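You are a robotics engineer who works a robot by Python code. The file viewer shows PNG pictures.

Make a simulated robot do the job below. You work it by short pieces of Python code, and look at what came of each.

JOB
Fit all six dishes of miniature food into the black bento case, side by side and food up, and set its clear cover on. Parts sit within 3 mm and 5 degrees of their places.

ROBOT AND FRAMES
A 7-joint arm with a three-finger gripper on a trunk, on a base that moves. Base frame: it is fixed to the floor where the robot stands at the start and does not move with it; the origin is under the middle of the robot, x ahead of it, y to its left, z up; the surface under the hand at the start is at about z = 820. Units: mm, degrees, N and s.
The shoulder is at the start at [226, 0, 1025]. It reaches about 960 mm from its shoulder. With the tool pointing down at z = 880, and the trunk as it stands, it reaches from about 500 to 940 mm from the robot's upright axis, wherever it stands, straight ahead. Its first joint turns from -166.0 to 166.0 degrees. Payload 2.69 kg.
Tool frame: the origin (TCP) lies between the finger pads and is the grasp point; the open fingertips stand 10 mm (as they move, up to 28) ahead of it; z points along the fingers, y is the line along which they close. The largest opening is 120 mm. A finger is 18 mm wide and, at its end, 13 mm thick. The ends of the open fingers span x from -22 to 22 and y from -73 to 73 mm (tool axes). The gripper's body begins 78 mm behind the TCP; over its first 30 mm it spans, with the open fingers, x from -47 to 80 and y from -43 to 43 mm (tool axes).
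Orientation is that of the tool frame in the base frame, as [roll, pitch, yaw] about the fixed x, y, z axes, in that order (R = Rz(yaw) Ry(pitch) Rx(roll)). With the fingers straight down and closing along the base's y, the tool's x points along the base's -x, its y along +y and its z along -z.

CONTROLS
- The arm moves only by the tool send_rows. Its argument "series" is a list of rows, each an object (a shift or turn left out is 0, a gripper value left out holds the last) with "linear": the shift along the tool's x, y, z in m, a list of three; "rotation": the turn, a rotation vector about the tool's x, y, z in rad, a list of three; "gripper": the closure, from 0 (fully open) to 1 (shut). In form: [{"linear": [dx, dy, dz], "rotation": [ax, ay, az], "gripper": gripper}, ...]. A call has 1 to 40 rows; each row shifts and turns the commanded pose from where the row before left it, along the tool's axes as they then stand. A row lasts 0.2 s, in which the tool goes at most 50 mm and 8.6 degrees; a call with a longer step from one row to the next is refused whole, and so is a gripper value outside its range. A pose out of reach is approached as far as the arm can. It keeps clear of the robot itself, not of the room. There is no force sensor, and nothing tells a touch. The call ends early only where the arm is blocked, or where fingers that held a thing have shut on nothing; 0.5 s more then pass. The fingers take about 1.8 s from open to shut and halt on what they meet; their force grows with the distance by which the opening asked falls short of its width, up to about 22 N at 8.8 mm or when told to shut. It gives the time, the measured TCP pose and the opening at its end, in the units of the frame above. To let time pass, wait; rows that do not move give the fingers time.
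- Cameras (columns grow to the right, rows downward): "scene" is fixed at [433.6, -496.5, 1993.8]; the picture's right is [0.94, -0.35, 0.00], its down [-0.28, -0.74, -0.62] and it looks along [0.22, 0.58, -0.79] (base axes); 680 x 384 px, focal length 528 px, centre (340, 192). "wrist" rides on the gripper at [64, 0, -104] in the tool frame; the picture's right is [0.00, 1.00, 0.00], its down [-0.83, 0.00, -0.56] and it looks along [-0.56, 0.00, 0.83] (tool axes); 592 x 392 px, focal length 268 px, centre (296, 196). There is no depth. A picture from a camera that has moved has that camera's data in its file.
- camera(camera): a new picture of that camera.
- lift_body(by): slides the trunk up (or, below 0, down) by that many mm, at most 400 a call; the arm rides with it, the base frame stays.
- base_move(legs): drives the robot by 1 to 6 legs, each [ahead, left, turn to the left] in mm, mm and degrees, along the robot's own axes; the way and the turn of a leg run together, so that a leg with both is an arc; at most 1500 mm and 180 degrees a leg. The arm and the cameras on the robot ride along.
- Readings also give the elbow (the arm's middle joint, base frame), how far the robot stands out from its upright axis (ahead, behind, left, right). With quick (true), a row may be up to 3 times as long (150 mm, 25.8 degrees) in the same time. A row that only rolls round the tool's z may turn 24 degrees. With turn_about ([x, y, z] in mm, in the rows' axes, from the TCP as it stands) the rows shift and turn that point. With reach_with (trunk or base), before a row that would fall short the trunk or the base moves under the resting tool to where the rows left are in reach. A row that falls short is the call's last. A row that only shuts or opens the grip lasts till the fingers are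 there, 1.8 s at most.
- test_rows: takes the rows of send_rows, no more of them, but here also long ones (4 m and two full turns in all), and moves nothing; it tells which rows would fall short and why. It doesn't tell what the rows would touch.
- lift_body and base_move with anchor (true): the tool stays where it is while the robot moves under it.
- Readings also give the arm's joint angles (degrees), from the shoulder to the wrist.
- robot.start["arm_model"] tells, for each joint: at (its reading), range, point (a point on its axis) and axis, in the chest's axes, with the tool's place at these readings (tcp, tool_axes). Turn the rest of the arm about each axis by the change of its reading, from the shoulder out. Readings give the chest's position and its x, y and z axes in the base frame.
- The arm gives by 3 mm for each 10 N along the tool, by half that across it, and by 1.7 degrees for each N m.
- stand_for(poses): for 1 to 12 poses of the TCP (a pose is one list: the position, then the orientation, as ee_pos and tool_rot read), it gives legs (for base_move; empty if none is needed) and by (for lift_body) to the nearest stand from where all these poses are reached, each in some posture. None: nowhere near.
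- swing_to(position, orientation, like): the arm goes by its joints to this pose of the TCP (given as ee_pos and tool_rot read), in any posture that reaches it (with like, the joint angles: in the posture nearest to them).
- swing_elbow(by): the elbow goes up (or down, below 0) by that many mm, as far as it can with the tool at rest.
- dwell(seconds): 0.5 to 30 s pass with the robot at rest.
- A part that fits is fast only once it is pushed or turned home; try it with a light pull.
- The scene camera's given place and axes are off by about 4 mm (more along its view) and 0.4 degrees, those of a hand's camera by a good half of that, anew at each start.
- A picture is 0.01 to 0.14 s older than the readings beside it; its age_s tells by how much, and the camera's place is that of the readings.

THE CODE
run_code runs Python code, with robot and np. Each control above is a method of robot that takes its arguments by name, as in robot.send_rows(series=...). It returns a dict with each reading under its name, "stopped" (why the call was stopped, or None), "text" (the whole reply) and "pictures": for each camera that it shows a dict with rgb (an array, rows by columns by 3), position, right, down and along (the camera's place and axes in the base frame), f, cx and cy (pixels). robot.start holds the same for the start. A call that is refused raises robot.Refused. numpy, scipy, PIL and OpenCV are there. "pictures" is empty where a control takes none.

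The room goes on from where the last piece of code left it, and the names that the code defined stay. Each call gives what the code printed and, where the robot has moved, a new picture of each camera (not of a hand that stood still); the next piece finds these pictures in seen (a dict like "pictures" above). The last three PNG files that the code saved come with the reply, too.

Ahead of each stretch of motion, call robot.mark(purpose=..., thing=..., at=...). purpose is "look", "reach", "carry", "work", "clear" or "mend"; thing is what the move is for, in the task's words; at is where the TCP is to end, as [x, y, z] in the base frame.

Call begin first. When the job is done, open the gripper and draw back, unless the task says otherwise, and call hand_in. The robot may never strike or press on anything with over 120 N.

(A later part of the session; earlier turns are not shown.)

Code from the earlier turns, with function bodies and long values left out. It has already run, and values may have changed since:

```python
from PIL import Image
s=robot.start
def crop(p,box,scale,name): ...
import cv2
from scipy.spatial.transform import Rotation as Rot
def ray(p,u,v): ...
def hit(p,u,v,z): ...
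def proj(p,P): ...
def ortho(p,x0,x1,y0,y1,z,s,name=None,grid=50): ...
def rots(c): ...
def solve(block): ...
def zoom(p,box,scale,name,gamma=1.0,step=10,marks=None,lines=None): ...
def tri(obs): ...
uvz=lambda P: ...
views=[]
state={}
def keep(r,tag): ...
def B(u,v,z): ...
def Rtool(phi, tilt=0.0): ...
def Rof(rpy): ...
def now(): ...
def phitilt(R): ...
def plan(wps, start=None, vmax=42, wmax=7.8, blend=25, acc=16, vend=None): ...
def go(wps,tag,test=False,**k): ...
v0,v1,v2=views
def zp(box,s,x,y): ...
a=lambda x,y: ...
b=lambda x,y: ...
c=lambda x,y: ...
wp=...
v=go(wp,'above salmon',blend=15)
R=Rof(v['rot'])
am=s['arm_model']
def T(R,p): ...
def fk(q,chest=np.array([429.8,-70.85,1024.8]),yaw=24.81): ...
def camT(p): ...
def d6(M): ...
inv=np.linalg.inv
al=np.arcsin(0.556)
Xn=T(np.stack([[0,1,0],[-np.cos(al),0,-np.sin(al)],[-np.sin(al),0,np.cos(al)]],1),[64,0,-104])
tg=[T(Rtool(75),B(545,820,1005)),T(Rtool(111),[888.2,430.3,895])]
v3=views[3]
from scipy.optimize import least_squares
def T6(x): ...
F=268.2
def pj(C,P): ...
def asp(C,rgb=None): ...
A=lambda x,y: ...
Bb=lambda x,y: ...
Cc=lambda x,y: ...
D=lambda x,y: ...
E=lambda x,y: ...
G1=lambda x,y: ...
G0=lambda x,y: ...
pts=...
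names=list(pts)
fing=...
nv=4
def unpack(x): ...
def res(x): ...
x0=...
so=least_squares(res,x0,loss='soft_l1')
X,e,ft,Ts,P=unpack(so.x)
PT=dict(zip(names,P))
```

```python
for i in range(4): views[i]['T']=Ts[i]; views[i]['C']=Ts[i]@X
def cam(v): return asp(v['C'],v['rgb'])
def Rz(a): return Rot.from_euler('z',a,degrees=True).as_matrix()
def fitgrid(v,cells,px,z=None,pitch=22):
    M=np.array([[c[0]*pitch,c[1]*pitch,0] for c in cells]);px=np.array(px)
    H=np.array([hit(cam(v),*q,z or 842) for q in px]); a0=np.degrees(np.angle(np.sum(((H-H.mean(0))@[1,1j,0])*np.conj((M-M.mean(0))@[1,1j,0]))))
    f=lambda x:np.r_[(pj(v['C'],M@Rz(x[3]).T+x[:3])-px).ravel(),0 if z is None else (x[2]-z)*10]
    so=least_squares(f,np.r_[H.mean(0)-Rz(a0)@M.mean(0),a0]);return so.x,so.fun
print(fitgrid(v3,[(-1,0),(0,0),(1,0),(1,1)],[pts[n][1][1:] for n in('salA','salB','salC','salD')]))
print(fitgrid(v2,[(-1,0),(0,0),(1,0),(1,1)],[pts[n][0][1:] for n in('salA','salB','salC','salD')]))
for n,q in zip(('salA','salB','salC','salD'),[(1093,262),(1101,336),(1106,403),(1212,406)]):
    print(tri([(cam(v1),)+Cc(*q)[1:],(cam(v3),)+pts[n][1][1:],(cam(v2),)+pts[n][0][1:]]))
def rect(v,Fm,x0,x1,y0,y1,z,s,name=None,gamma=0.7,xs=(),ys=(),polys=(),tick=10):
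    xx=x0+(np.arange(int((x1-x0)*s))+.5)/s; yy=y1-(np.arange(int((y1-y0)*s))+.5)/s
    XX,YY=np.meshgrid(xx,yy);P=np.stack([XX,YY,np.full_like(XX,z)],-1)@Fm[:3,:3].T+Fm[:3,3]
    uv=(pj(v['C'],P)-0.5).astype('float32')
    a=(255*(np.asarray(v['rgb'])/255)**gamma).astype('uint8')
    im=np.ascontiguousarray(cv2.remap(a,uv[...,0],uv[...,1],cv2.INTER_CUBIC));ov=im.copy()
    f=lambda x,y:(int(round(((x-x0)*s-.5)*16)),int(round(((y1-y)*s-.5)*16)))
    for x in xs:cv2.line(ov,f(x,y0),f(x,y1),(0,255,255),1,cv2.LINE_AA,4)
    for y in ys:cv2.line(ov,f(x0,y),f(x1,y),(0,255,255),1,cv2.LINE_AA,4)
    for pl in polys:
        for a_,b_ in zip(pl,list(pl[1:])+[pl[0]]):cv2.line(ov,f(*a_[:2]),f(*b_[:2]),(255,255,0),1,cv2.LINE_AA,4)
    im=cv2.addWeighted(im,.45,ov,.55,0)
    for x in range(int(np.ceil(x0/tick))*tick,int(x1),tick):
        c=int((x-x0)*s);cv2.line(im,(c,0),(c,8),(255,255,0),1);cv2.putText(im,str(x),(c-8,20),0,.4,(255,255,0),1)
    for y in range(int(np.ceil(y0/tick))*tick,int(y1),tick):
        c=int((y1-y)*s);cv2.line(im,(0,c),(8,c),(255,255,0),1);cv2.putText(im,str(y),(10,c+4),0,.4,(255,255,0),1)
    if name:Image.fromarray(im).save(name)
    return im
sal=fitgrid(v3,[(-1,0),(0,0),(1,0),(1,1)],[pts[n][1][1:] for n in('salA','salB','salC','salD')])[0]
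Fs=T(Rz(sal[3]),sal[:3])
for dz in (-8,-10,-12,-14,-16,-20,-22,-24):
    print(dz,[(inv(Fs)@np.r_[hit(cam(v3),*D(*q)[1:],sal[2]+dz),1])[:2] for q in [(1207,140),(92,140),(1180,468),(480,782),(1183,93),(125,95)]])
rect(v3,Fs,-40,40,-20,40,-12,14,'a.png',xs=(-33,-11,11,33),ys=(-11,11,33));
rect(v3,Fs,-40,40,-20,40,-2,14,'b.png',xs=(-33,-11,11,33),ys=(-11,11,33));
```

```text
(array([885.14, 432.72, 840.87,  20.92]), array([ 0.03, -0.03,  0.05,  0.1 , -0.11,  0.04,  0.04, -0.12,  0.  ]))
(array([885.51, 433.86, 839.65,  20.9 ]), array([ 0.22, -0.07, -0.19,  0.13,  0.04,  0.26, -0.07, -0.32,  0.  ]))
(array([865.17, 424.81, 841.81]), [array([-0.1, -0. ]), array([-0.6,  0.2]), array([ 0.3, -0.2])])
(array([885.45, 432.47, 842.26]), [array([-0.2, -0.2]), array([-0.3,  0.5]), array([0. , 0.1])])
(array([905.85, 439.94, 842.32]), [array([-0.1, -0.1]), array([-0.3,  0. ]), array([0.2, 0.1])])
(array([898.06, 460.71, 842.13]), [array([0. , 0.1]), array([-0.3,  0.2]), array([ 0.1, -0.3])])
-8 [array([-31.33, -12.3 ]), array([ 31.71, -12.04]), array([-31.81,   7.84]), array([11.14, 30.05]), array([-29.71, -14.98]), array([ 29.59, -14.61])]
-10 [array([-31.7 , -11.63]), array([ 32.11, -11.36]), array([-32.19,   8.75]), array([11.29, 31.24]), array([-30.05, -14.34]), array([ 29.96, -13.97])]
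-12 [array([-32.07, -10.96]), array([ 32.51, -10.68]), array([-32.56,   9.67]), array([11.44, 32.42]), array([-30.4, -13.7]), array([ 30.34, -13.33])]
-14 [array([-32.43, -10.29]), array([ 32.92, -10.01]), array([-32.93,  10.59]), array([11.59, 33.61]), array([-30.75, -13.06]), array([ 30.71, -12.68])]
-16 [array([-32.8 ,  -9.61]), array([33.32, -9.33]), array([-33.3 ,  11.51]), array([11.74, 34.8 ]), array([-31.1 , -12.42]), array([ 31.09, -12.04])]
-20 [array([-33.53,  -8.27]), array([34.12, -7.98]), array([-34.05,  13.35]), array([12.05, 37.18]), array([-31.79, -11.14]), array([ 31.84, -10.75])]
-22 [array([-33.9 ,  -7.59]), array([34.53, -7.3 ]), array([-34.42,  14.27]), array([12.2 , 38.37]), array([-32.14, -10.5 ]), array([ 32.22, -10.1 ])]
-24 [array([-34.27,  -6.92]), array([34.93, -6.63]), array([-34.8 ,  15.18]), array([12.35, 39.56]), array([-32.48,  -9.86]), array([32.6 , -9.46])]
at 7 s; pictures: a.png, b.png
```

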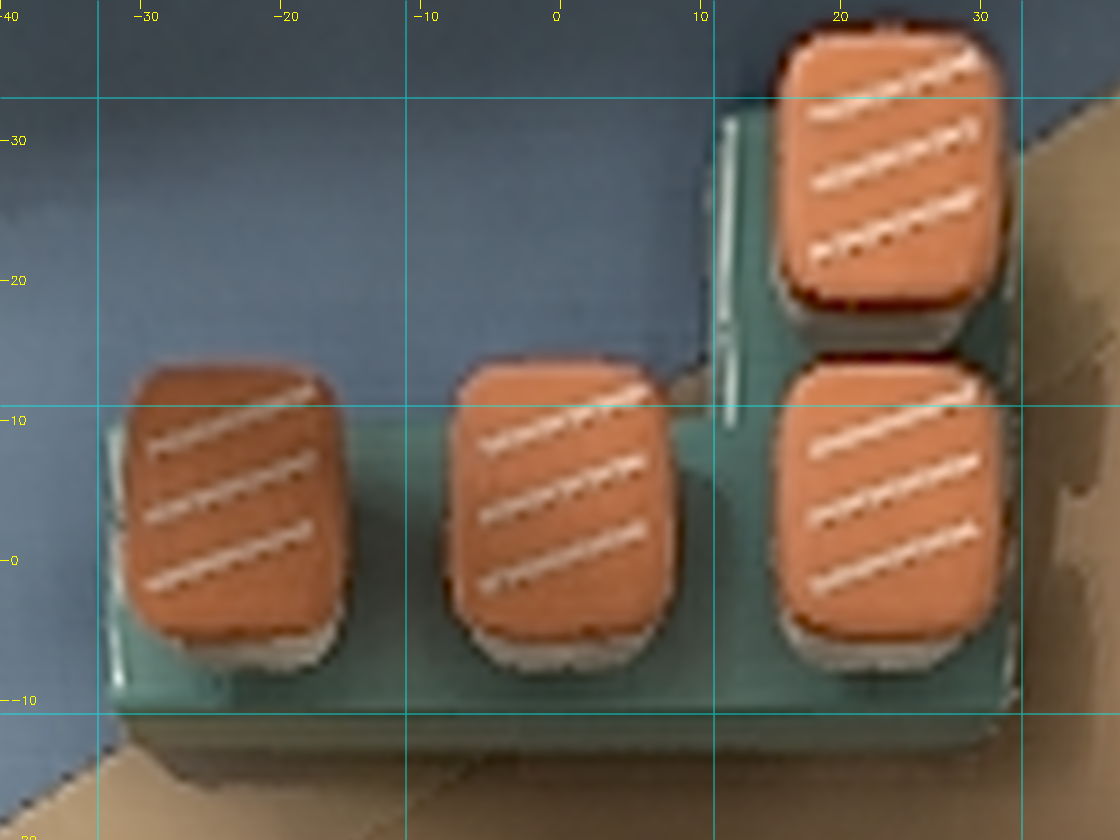

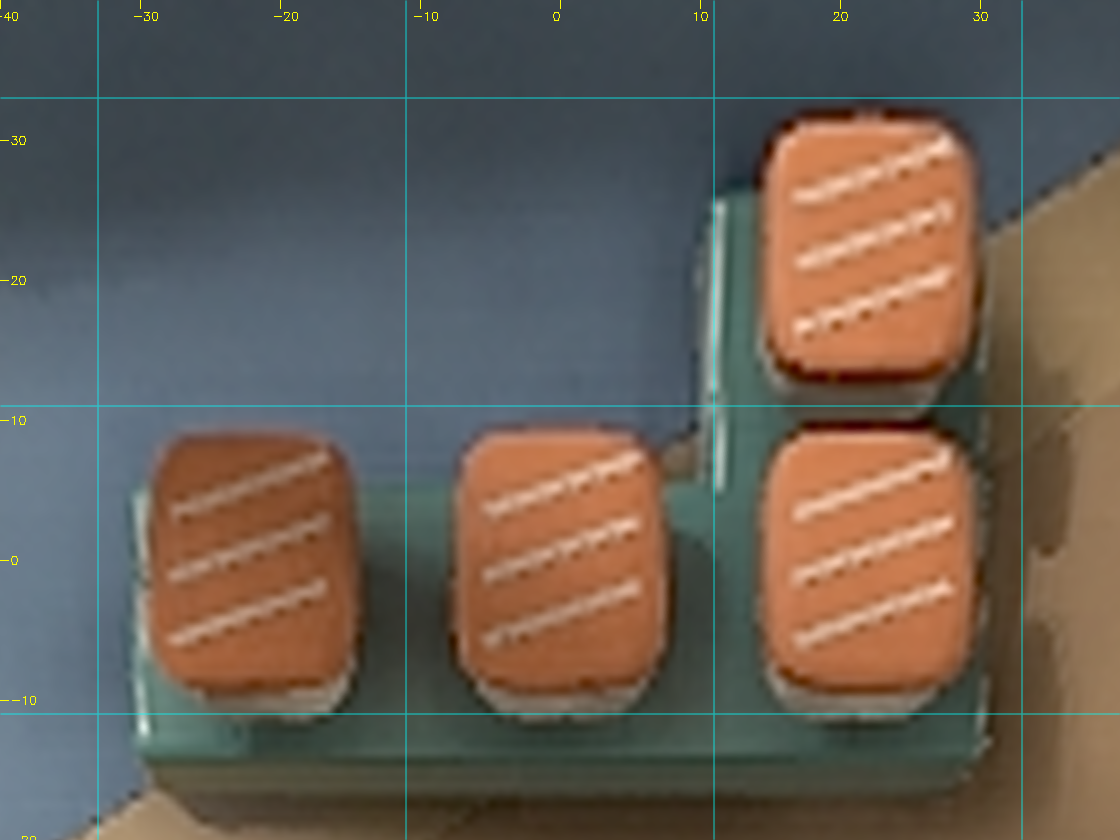

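```python
Xg=X@T6(e)   # mount as the picture files give it
def fuse(p):
    p['fk']=fk(p['q']); p['fk'][2,3]+=(-state['trunk travel left (down, up)'][0]-602)
    a=d6(inv(p['fk'])@T(Rof(p['rot']),p['tcp'])); b=d6(inv(p['fk'])@camT(p)@inv(Xg))
    p['T']=p['fk']@T6(0.22*a+0.36*b); p['C']=p['T']@X; p['T0']=p['T'].copy()
    print('  fused',p['T'][:3,3],np.array(phitilt(p['T'][:3,:3])),'roll %.2f'%np.degrees(p['T'][2,1]),'| read',a,'cam',b,state['trunk travel left (down, up)'])
def now(): return views[-1]['T'][:3,3].copy(),views[-1]['T'][:3,:3].copy()
gw=lambda w:float(np.clip(1-w/119.6,0,1))
def send(rows,tag,target=None):
    r=robot.send_rows(series=rows); v=keep(r,tag); fuse(v)
    if r['stopped']: print(r['text'])
    if target is not None:
        p,R=now(); print(' ',len(rows),'rows; err',p-target[0],np.degrees(Rot.from_matrix(R@target[1].T).as_rotvec()))
    return v
def go(wps,tag,test=False,pre=(),post=(),**k):
    rows,poses=plan(wps,**k); rows=list(pre)+rows+list(post)
    if test:
        for p,R in poses: print(uvz(p),np.array(phitilt(R)))
        print(robot.test_rows(series=rows)['text']);return
    return send(rows,tag,wps[-1])
tipz=lambda w:28-67+np.sqrt(67**2-((w-28)/2)**2)
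robot.mark(purpose='reach',thing='salmon dish',at=[885,433,858])
v=go([(np.array([885.2,432.6,857.8]),Rtool(110.9),None)],'at salmon',vmax=16,acc=10,vend=6)
zoom(v,(160,100,430,270),5,'a.png',gamma=0.7,marks=pj(v['C'],np.array([[-22,0,0],[0,0,0],[22,0,0],[22,22,0]])@Fs[:3,:3].T+Fs[:3,3]));
```

```text
4 at salmon 8.8 [885.7 431.4 857.4] [-179.8    0.1  -69. ] 77.6 [-67.8, 103.6, 95.6, 81.6, -104.2, -86.4, -98.9] elbow [ 248.61  576.97 1105.4 ] stopped None
  fused [884.48 432.22 857.77] [110.99   0.06] roll -0.19 | read [ 1.14 -0.3   0.56  0.01 -0.04  0.  ] cam [-0.86  1.7   0.18 -0.01  0.02  0.02] [-602.0, 11.0]
  5 rows; err [-0.72 -0.38 -0.03] [ 0.13 -0.15  0.09]
at 9 s; pictures: scene, wrist, a.png
```

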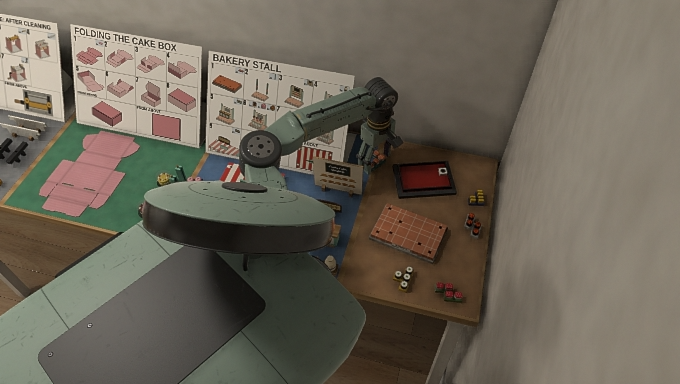

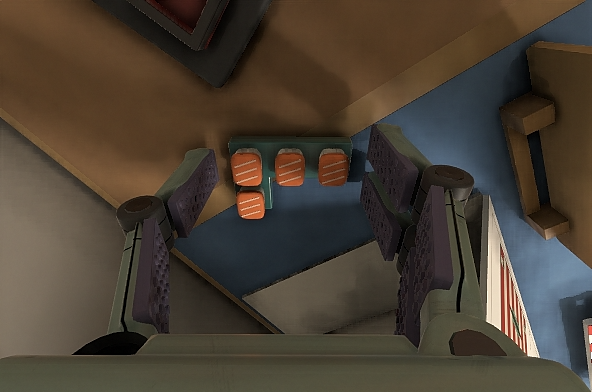

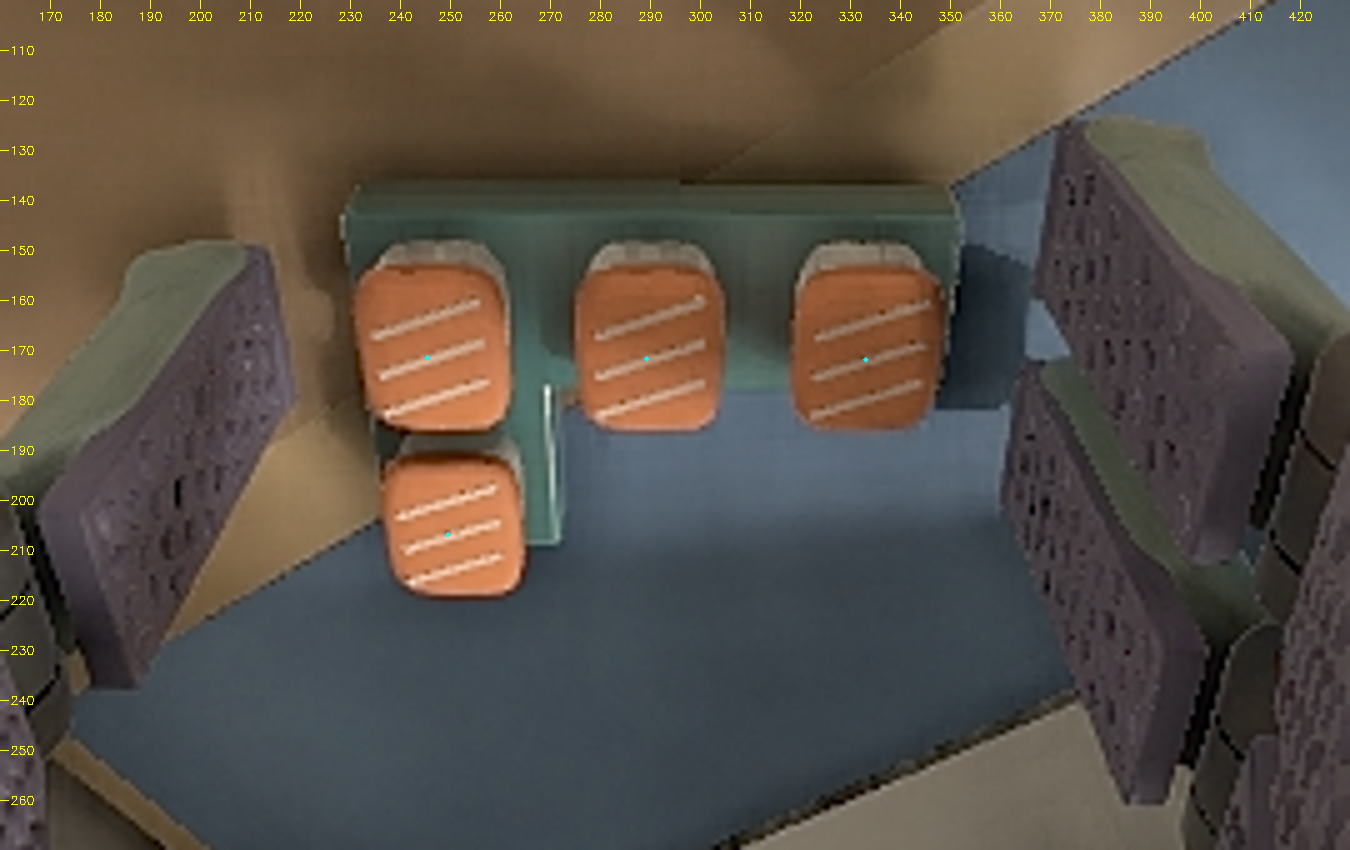

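```python
v=send([{'gripper':gw(51)}],'grip salmon')
zoom(v,(190,110,400,240),6.5,'a.png',gamma=0.7,marks=pj(v['C'],np.array([[-22,0,0],[0,0,0],[22,0,0],[22,22,0]])@Fs[:3,:3].T+Fs[:3,3]));
```

```text
5 grip salmon 9.5 [885.6 431.4 857.4] [-179.8    0.1  -69. ] 57.9 [-67.8, 103.6, 95.6, 81.6, -104.2, -86.4, -98.9] elbow [ 248.61  576.97 1105.4 ] stopped None
  fused [884.45 432.18 857.77] [110.99   0.06] roll -0.19 | read [ 1.11 -0.21  0.56  0.01 -0.04  0.  ] cam [-0.76  1.74  0.18 -0.01  0.02  0.02] [-602.0, 11.0]
at 10 s; pictures: scene, wrist, a.png
```

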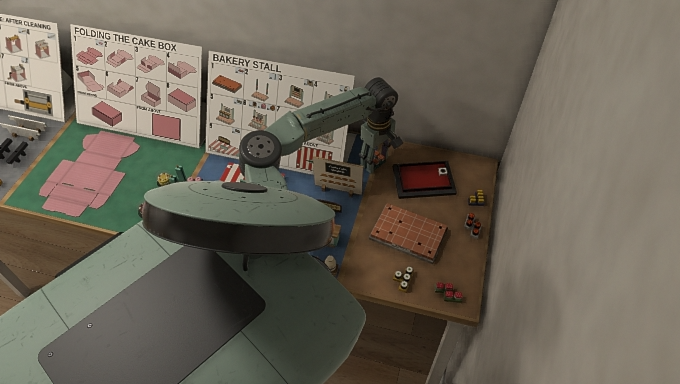

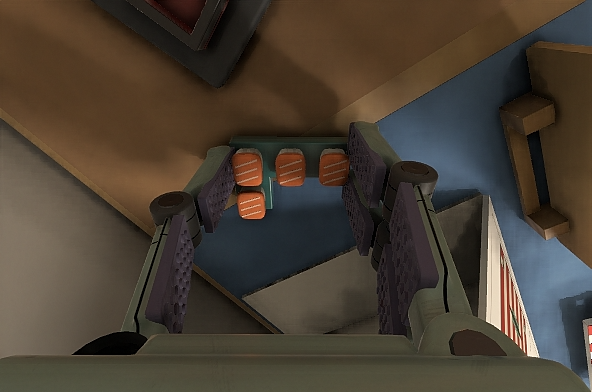

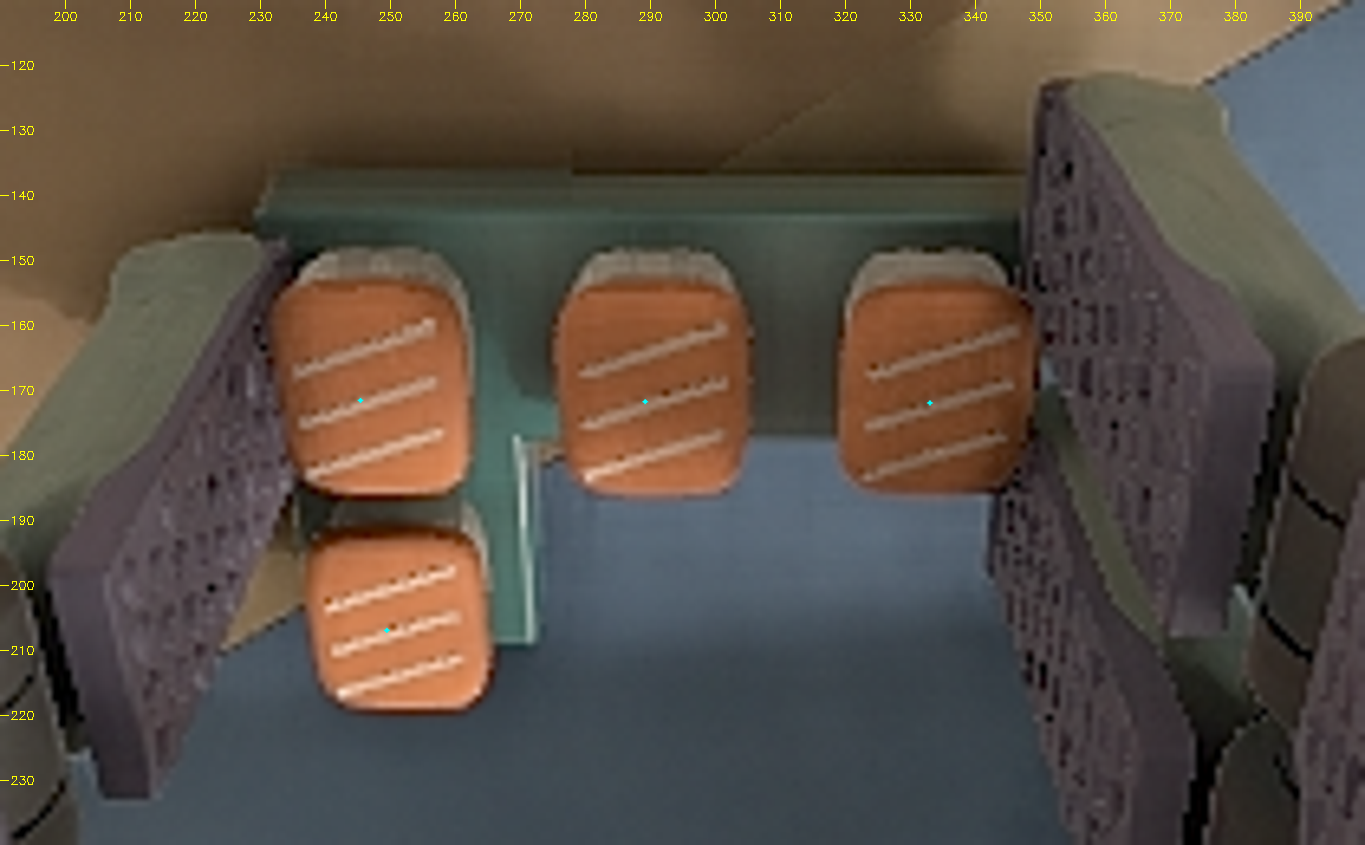

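```python
FC=T(Rz(-15.45),[991.66,329.85,837.0])
def cw(x,y,z): return FC[:3,:3]@np.array([x,y,z])+FC[:3,3]
cell=lambda c,r:np.array([(c-2.5)*22,(r-1.5)*22])
p,R=now()
robot.mark(purpose='carry',thing='salmon dish',at=[float(a) for a in cw(-55,-11,39)])
v=go([(p+[0,0,48],R,None),(cw(-54.5,-10.7,70),Rtool(-15.4),None),(cw(-54.5,-10.7,53),Rtool(-15.4),None)],'salmon over case',blend=15,acc=14,vend=9)
zoom(v,(110,80,470,330),4,'a.png',gamma=0.6,step=20);
```

```text
6 salmon over case 14.4 [936.9 333.4 890. ] [-179.9   -0.2  164.6] 57.9 [-61.6, 100.2, 85.8, 89.3, -100.2, -94.5, 11.8] elbow [ 281.75  599.22 1090.8 ] stopped None
  fused [937.17 333.28 889.29] [-15.47  -0.2 ] roll -0.11 | read [-0.21 -0.46 -1.39  0.02 -0.04 -0.05] cam [-1.28 -1.11 -1.04  0.08 -0.09  0.1 ] [-602.0, 11.0]
  22 rows; err [ 0.89 -0.77 -0.71] [-0.05  0.22 -0.07]
at 14 s; pictures: scene, wrist, a.png
```

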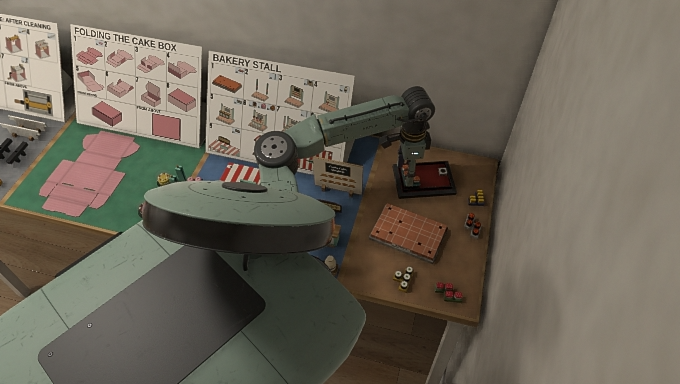

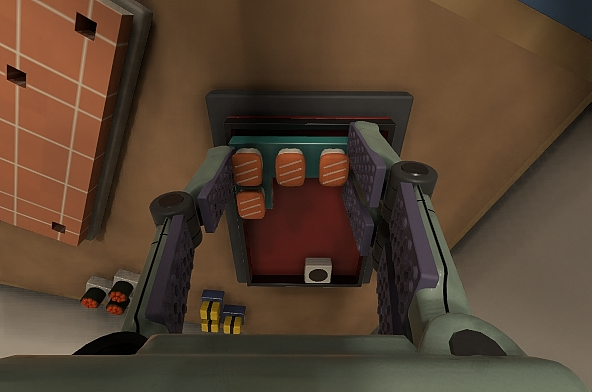

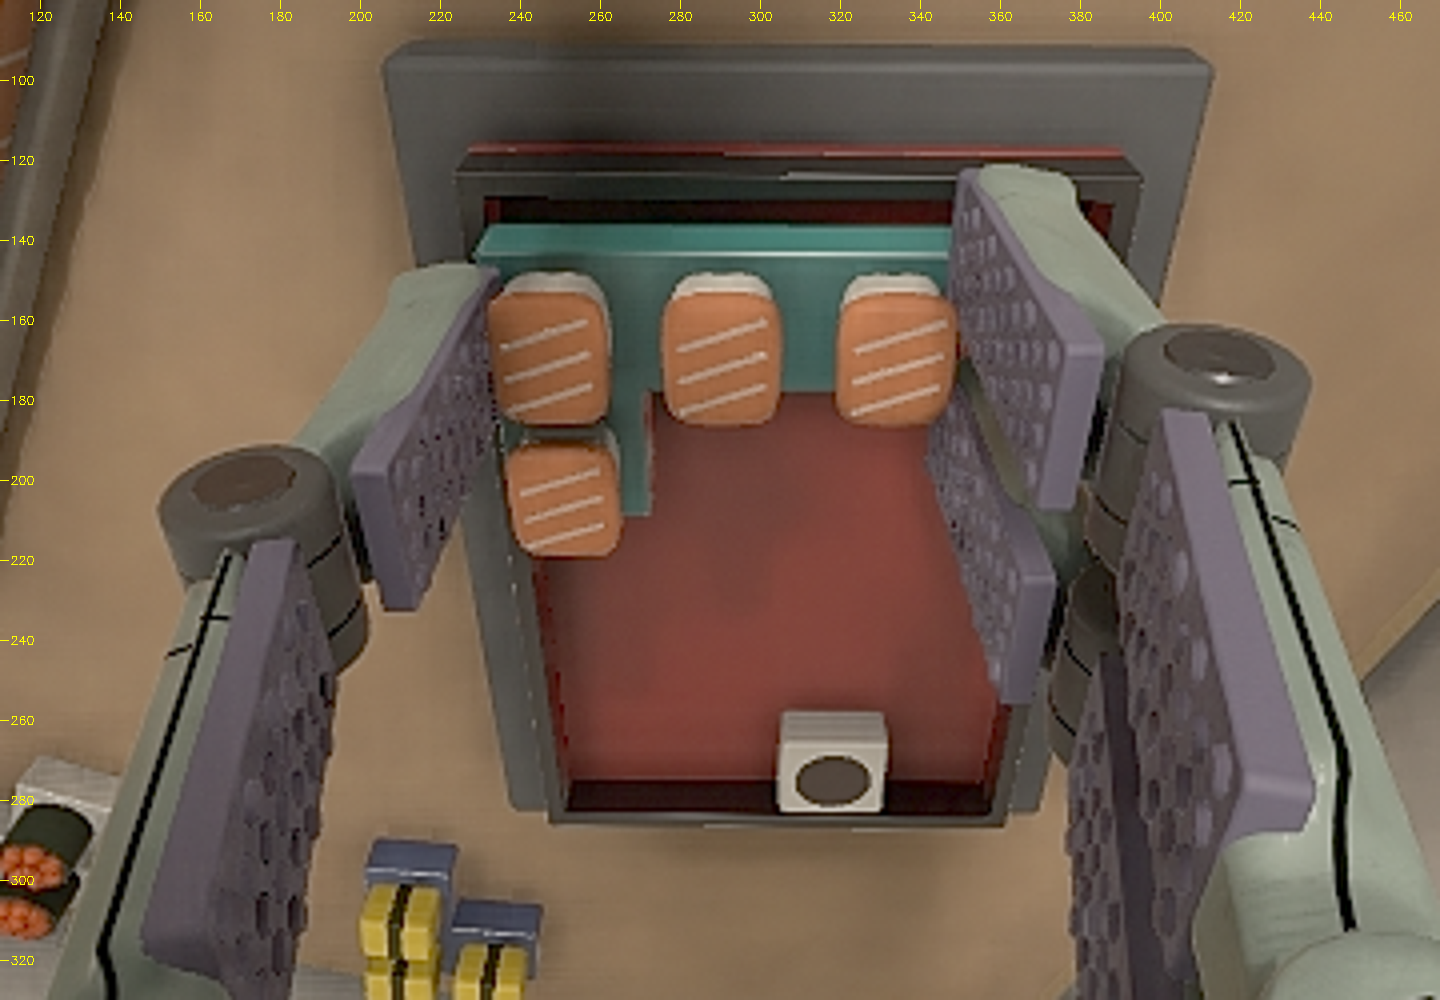

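```python
def patches(v,px,name,h=9,s=18,gamma=0.5,cols=4,labels=None):
    tiles=[]
    for i,q in enumerate(px):
        x,y=int(round(q[0])),int(round(q[1]))
        t=zoom(v,(x-h,y-h,x+h,y+h),s,None,gamma=gamma,step=4,marks=[q])
        cv2.putText(t,'%s %.1f,%.1f'%(labels[i] if labels else i,q[0],q[1]),(60,t.shape[0]-8),0,.5,(255,255,255),1)
        t[:,-2:]=0;t[-2:]=0;tiles.append(t)
    while len(tiles)%cols:tiles.append(np.zeros_like(tiles[0]))
    Image.fromarray(np.vstack([np.hstack(tiles[i:i+cols]) for i in range(0,len(tiles),cols)])).save(name)
CM={'i00':(-66,-44,8),'i04':(-66,44,8),'i60':(66,-44,8),'i64':(66,44,8),'o00':(-70,-48,8),'o04':(-70,48,8),'o60':(70,-48,8),'o64':(70,48,8),'f60':(66,-44,0),'f64':(66,44,0),'soy':(55,11,9.3),'p00':(-81.5,-59.5,-3.6),'p04':(-81.5,59.5,-3.6),'p60':(81.5,-59.5,-3.6),'p64':(81.5,59.5,-3.6)}
v6=views[6]
patches(v6,[pj(v6['C'],cw(*q)) for q in CM.values()],'a.png',labels=list(CM))
rect(v6,FC,-90,90,-65,65,8,8,'b.png',gamma=0.5,xs=(-66,66),ys=(-44,44));
zoom(v6,(70,260,260,340),7.5,'c.png',gamma=0.7);
```

```text
at 14 s; pictures: a.png, b.png, c.png
```

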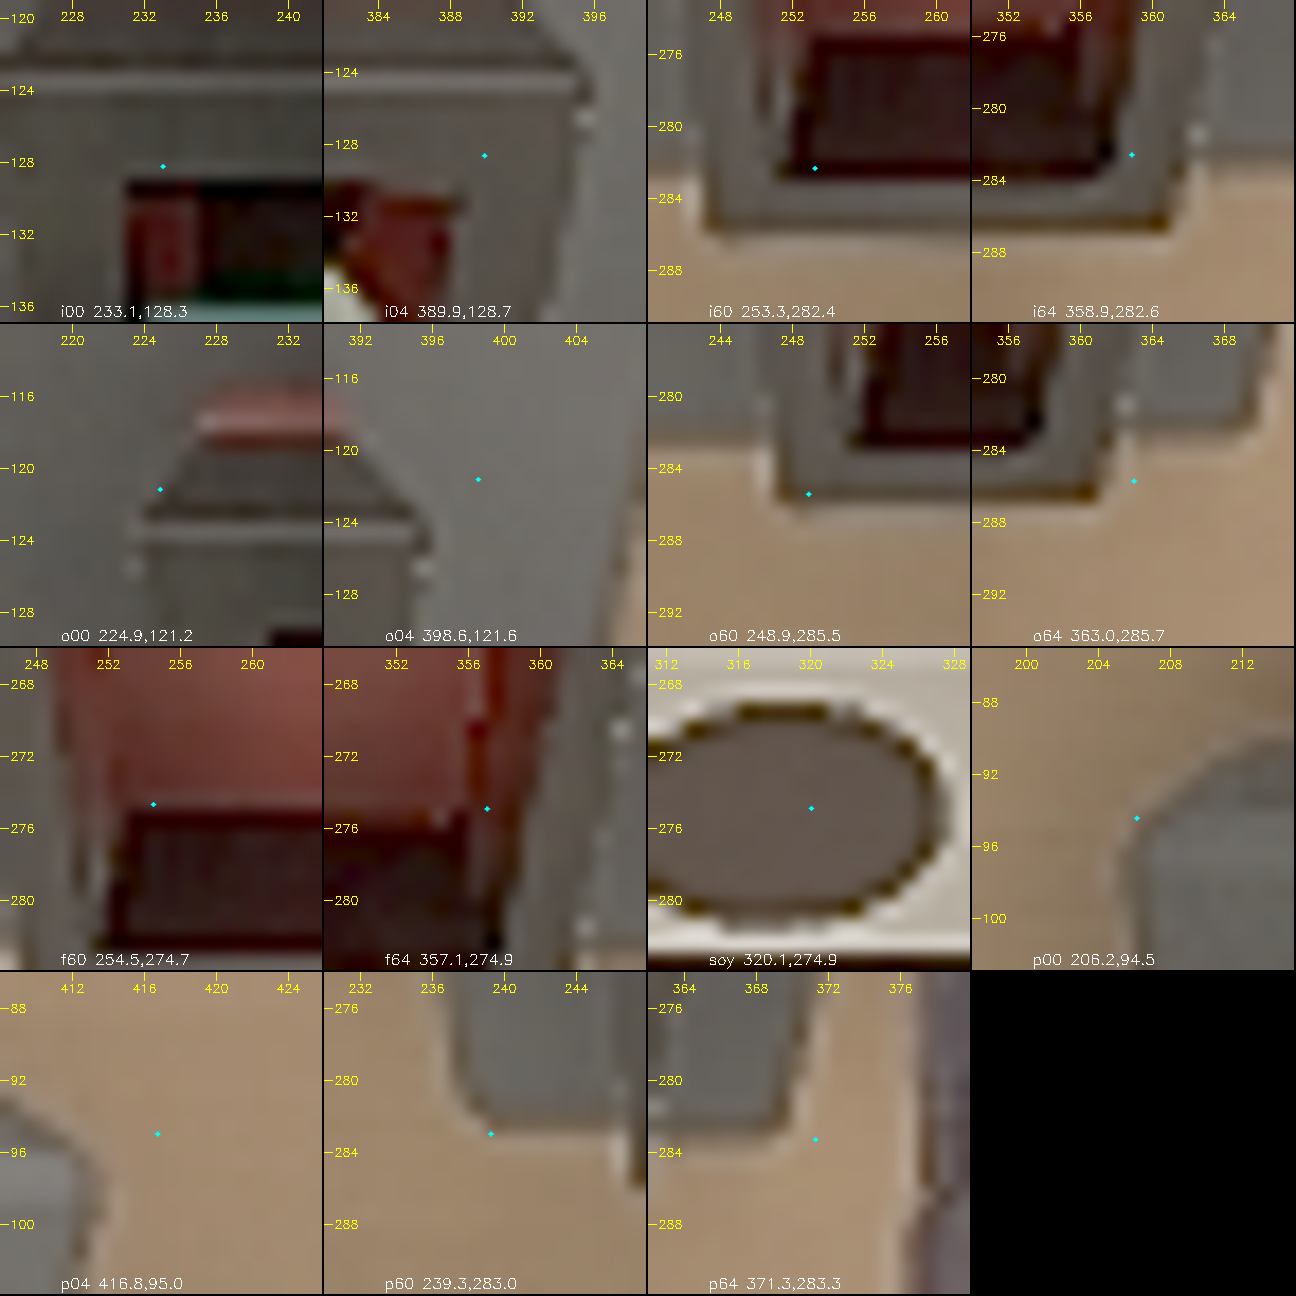

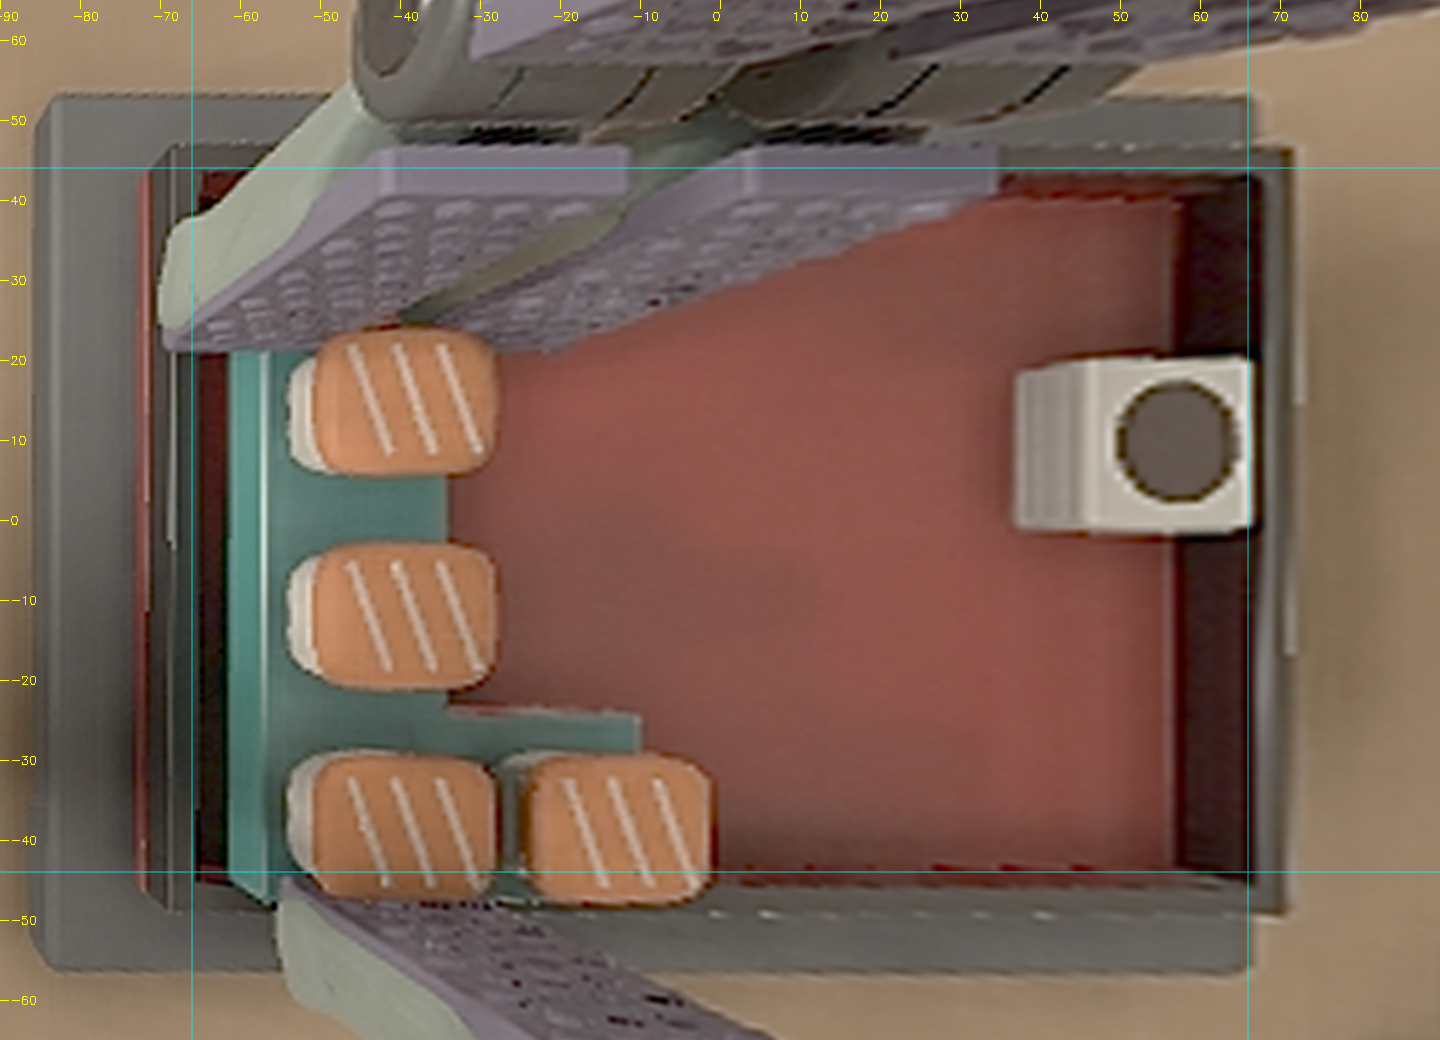

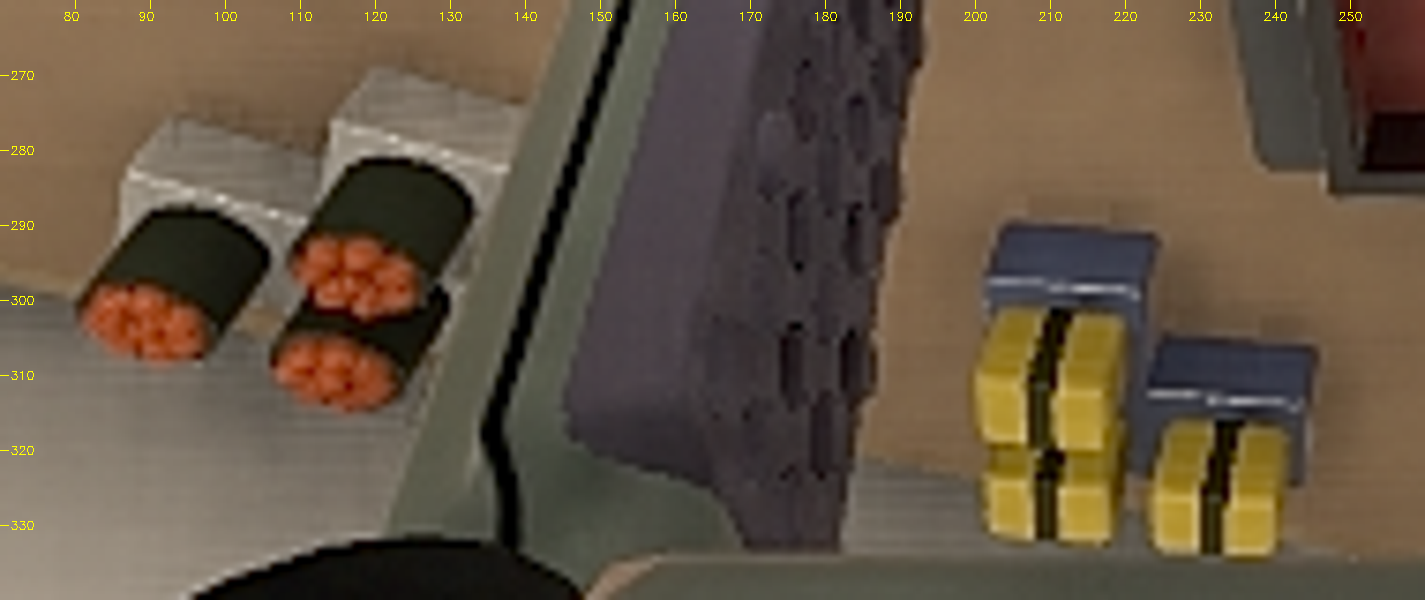

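```python
def cmodel(g):
    a,b,h,t,sh,pa,pb,pz=g
    M={'soy':(55,11,sh)}
    for nx,sx in(('0',-1),('6',1)):
        for ny,sy in(('0',-1),('4',1)):
            M['i'+nx+ny]=(sx*a,sy*b,h);M['o'+nx+ny]=(sx*(a+t),sy*(b+t),h);M['f'+nx+ny]=(sx*a,sy*b,0);M['p'+nx+ny]=(sx*pa,sy*pb,pz)
    return M
cobs=[(6,k)+q for k,q in dict(i00=(231.0,129.2),i04=(388.5,130.1),i60=(251.3,283.0),i64=(357.4,283.8),o00=(223.6,122.8),o04=(395.5,123.8),o60=(247.4,285.9),o64=(361.0,286.7),f60=(253,275),f64=(355.5,275.6),soy=(318.2,275.2),p00=(205.3,95.3),p04=(413.8,96.3),p60=(238,282.6),p64=(369.5,283.0)).items()]
for n,k in dict(soy='soy',rim00='i00',rim04='i04',rim64='i64',rim60='i60',floor64='f64',pl00='p00',pl04='p04',pl64='p64',pl60='p60',rimout04='o04').items():
    cobs+=[(i,k,u,v_) for i,u,v_ in pts[n]]
salc=[(-22,0,0),(0,0,0),(22,0,0),(22,22,0)]
sobs=[]
for n,m,q1,q4 in zip(('salA','salB','salC','salD'),salc,[(1093,262),(1101,336),(1106,403),(1212,406)],[(869,361),(650,360),(431,360),(451,537)]):
    sobs+=[(i,m,u,v_) for i,u,v_ in pts[n]]+[(4,m)+zp((160,100),5,*q4)]
free={n:pts[n] for n in('h1','h2','h3','mochib')}
def BA(ids):
    global X,e,Xg,FC,CG,CM
    nv=len(ids);ix={k:i for i,k in enumerate(ids)};fn=list(free)
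    def unp(x): return Xn@T6(x[:6]),x[6:12],x[12:15],T(Rz(x[18]),x[15:18]),x[19:27],T(Rz(x[30]),x[27:30]),[views[k]['fk']@T6(x[31+6*i:37+6*i]) for i,k in enumerate(ids)],x[31+6*nv:].reshape(-1,3)
    def res(x):
        X,e,ft,Fc,g,Fs,Ts,P=unp(x);r=[x[:6]/[2,2,2,.3,.3,.3],e/[2,2,2,.3,.3,.3],[(ft[1]-10)/0.7,(ft[2])/0.5]];M=cmodel(g)
        for i,k in enumerate(ids):
            p=views[k]
            r+=[d6(inv(Ts[i])@p['fk'])/[.7,.7,.7,.08,.08,.08],d6(inv(Ts[i])@T(Rof(p['rot']),p['tcp']))/[.8,.8,.8,.08,.08,.08],d6(inv(Ts[i]@X@T6(e))@camT(p))/[.8,.8,.8,.08,.08,.08]]
        for n,Q in zip(fn,P):
            for k,u,v in free[n]: r.append((pj(Ts[ix[k]]@X,Q)-[u,v])/0.35)
        for k,n,u,v in cobs:r.append((pj(inv(Fc)@Ts[ix[k]]@X,M[n])-[u,v])/(0.6 if n[0]=='p' else .35))
        for k,m,u,v in sobs:r.append((pj(inv(Fs)@Ts[ix[k]]@X,m)-[u,v])/0.25)
        for w,sg,xx,u,v in fing:
            cx=0 if sg<0 else 13*np.sign(xx)
            r.append((pj(X,[xx-np.sign(xx-cx)*ft[2],sg*w/2,ft[0] if w<100 else ft[1]])-[u,v])/0.6)
        return np.concatenate(r)
    x0=np.r_[d6(inv(Xn)@X),e,23,10,0,FC[:3,3],-15.45,66,44,8,4,9.3,81.5,59.5,-3.6,sal,np.zeros(6*nv),np.concatenate([tri([(cam(views[i]),u,v) for i,u,v in free[n]])[0] for n in fn])]
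    so=least_squares(res,x0,loss='soft_l1');X,e,ft,FC,CG,Fs,Ts,P=unp(so.x);Xg=X@T6(e);CM=cmodel(CG)
    print(so.cost,len(so.fun)-len(x0),'mount',X[:3,3],d6(X@inv(Xn))[3:],'e',e,'tips',ft,'\ncase',so.x[15:19],CG,'salmon',so.x[27:31])
    for i,k in enumerate(ids):
        p=views[k];p['T']=Ts[i];p['C']=Ts[i]@X
        print(k,Ts[i][:3,3],'fk',p['fk'][:3,3]-Ts[i][:3,3],'read',p['tcp']-Ts[i][:3,3],'cam',(camT(p)@inv(Xg))[:3,3]-Ts[i][:3,3],so.x[34+6*i:37+6*i])
    return dict(zip(fn,P))
print(BA([0,1,2,3,4,6]))
def fitheld(v,M,px,F0,tilt_sd=0.7):
    M=np.array(M,float);px=np.array(px)
    f=lambda x:np.r_[((pj(inv(F0@T6(x))@v['C'],M)-px)/0.25).ravel(),x[3:5]/tilt_sd]
    so=least_squares(f,np.zeros(6));Fo=F0@T6(so.x);print('res',so.fun*0.25);return Fo
Fo=fitheld(v6,salc,[zp((110,80),4,*q) for q in[(897,367),(722,367),(547,367),(564,509)]],FC@T(Rz(-90),[-55,-11,36]))
print('held in case',d6(inv(FC)@Fo@T(Rz(90),[0,0,0])),'in tool',(inv(v6['T'])@Fo)[:3,3])
patches(v6,pj(inv(Fo)@v6['C'],salc),'a.png',h=14,s=12,gamma=1)
```

```text
42.11117140462987 183 mount [  64.46    2.66 -101.91] [ 0.09  0.08 -0.15] e [-3.22  0.75 -0.85 -0.09  0.19 -0.04] tips [23.39  9.62  0.09] 
case [991.49 329.12 836.71 -15.6 ] [65.99 44.14  8.34  3.77  9.04 81.56 59.61 -4.43] salmon [885.57 432.15 840.9   21.04]
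0 [ 409.41  389.19 1061.59] fk [ 0.59 -0.09 -0.29] read [-0.41  0.21  0.51] cam [-0.42 -0.16 -0.39] [-0.01 -0.   -0.01]
1 [ 524.04  401.25 1061.8 ] fk [ 0.39  0.33 -0.09] read [-0.14  1.15 -0.3 ] cam [-0.07 -1.19  0.51] [ 0.02 -0.02  0.01]
2 [ 921.81  347.76 1006.02] fk [ 0.1  -0.09 -0.1 ] read [ 0.59 -0.16  0.48] cam [-0.31 -1.28 -0.41] [-0.01 -0.02 -0.1 ]
3 [887.64 430.33 894.95] fk [-0.05  0.78  0.51] read [-0.04  0.77 -2.05] cam [-0.77  0.11  0.02] [ 0.03 -0.    0.08]
4 [885.24 431.79 857.59] fk [-0.23  0.57  0.37] read [ 0.46 -0.39 -0.19] cam [-1.84  0.12  0.13] [-0.    0.    0.01]
6 [936.7  333.92 889.37] fk [ 0.11 -0.02 -0.75] read [ 0.2  -0.52  0.63] cam [ 0.36 -1.27  0.23] [ 0.02 -0.03  0.01]
{'h1': array([436.03, 489.38, 837.53]), 'h2': array([553.64, 404.9 , 837.06]), 'h3': array([604.11, 472.52, 837.57]), 'mochib': array([384.41, 546.74, 839.83])}
res [ 0.01 -0.02 -0.02  0.    0.03  0.03 -0.04 -0.02  0.01  0.03]
held in case [-53.9  -10.28  35.58   0.08  -0.02   0.47] in tool [-0.23 -0.13 17.07]
at 14 s; pictures: a.png
```

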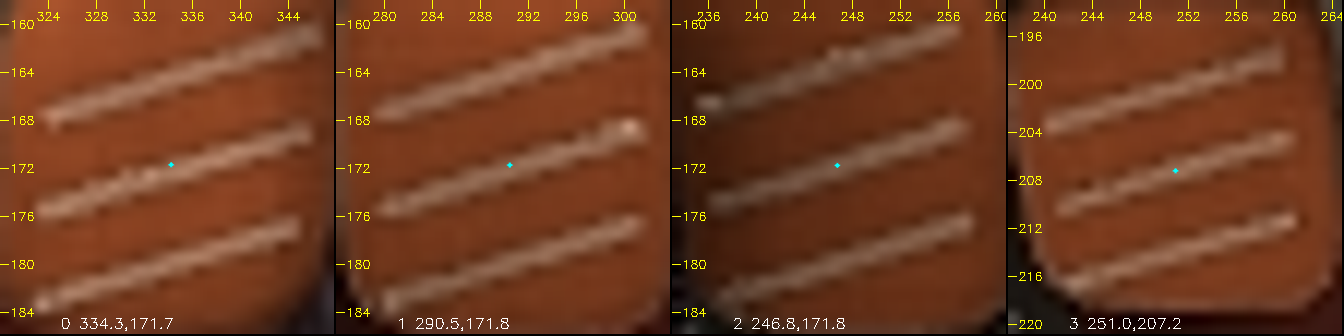

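```python
def tool_for(Fo,v,x,y,z,yaw,level=False):
    # tool pose that puts the held frame Fo at (x,y,z,yaw) of the case frame
    cur=inv(FC)@Fo; a=np.degrees(np.arctan2(cur[1,0],cur[0,0]))
    Rt=Rz(yaw) if level else Rz(yaw-a)@cur[:3,:3]
    M=FC@T(Rt,[x,y,z])@inv(Fo)@v['T']; return (M[:3,3],M[:3,:3],None)
def rows_through(ps):
    pa,Ra=now();rows=[]
    for p,R,g in ps:
        row={'linear':[float(a) for a in Ra.T@(p-pa)/1000],'rotation':[float(a) for a in Rot.from_matrix(Ra.T@R).as_rotvec()]}
        if g is not None:row['gripper']=g
        rows.append(row);pa,Ra=p,R
    return rows
ps=[tool_for(Fo,v6,x,y,z,-90) for x,y,z in[(-54.4,-10.5,33),(-54.5,-10.5,29),(-54.7,-10.7,25),(-55.2,-11.2,22.4)]]
robot.mark(purpose='carry',thing='salmon dish',at=[float(a) for a in ps[-1][0]])
v=send(rows_through(ps),'salmon down',ps[-1])
zoom(v,(150,80,450,310),4.5,'a.png',gamma=0.6,step=20,marks=[pj(v['C'],cw(*q)) for q in CM.values()]+list(pj(inv(Fo)@v6['C'],salc)));
patches(v,[pj(v['C'],cw(*q)) for q in CM.values()],'b.png',labels=list(CM),s=15,cols=5)
```

```text
7 salmon down 15.5 [937.  334.  876.8] [-179.9   -0.2  164.1] 57.9 [-61.9, 99.1, 86.4, 90.1, -99.2, -93.7, 12.0] elbow [ 278.91  598.9  1086.5 ] stopped None
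  fused [936.4  332.78 876.61] [-15.97  -0.18] roll -0.13 | read [-0.89  0.96 -0.5  -0.01  0.05 -0.06] cam [-1.26 -1.64 -0.55  0.05  0.04  0.07] [-602.0, 11.0]
  4 rows; err [ 1.2  -0.6   0.43] [-0.04 -0.03 -0.05]
at 16 s; pictures: scene, wrist, a.png, b.png
```

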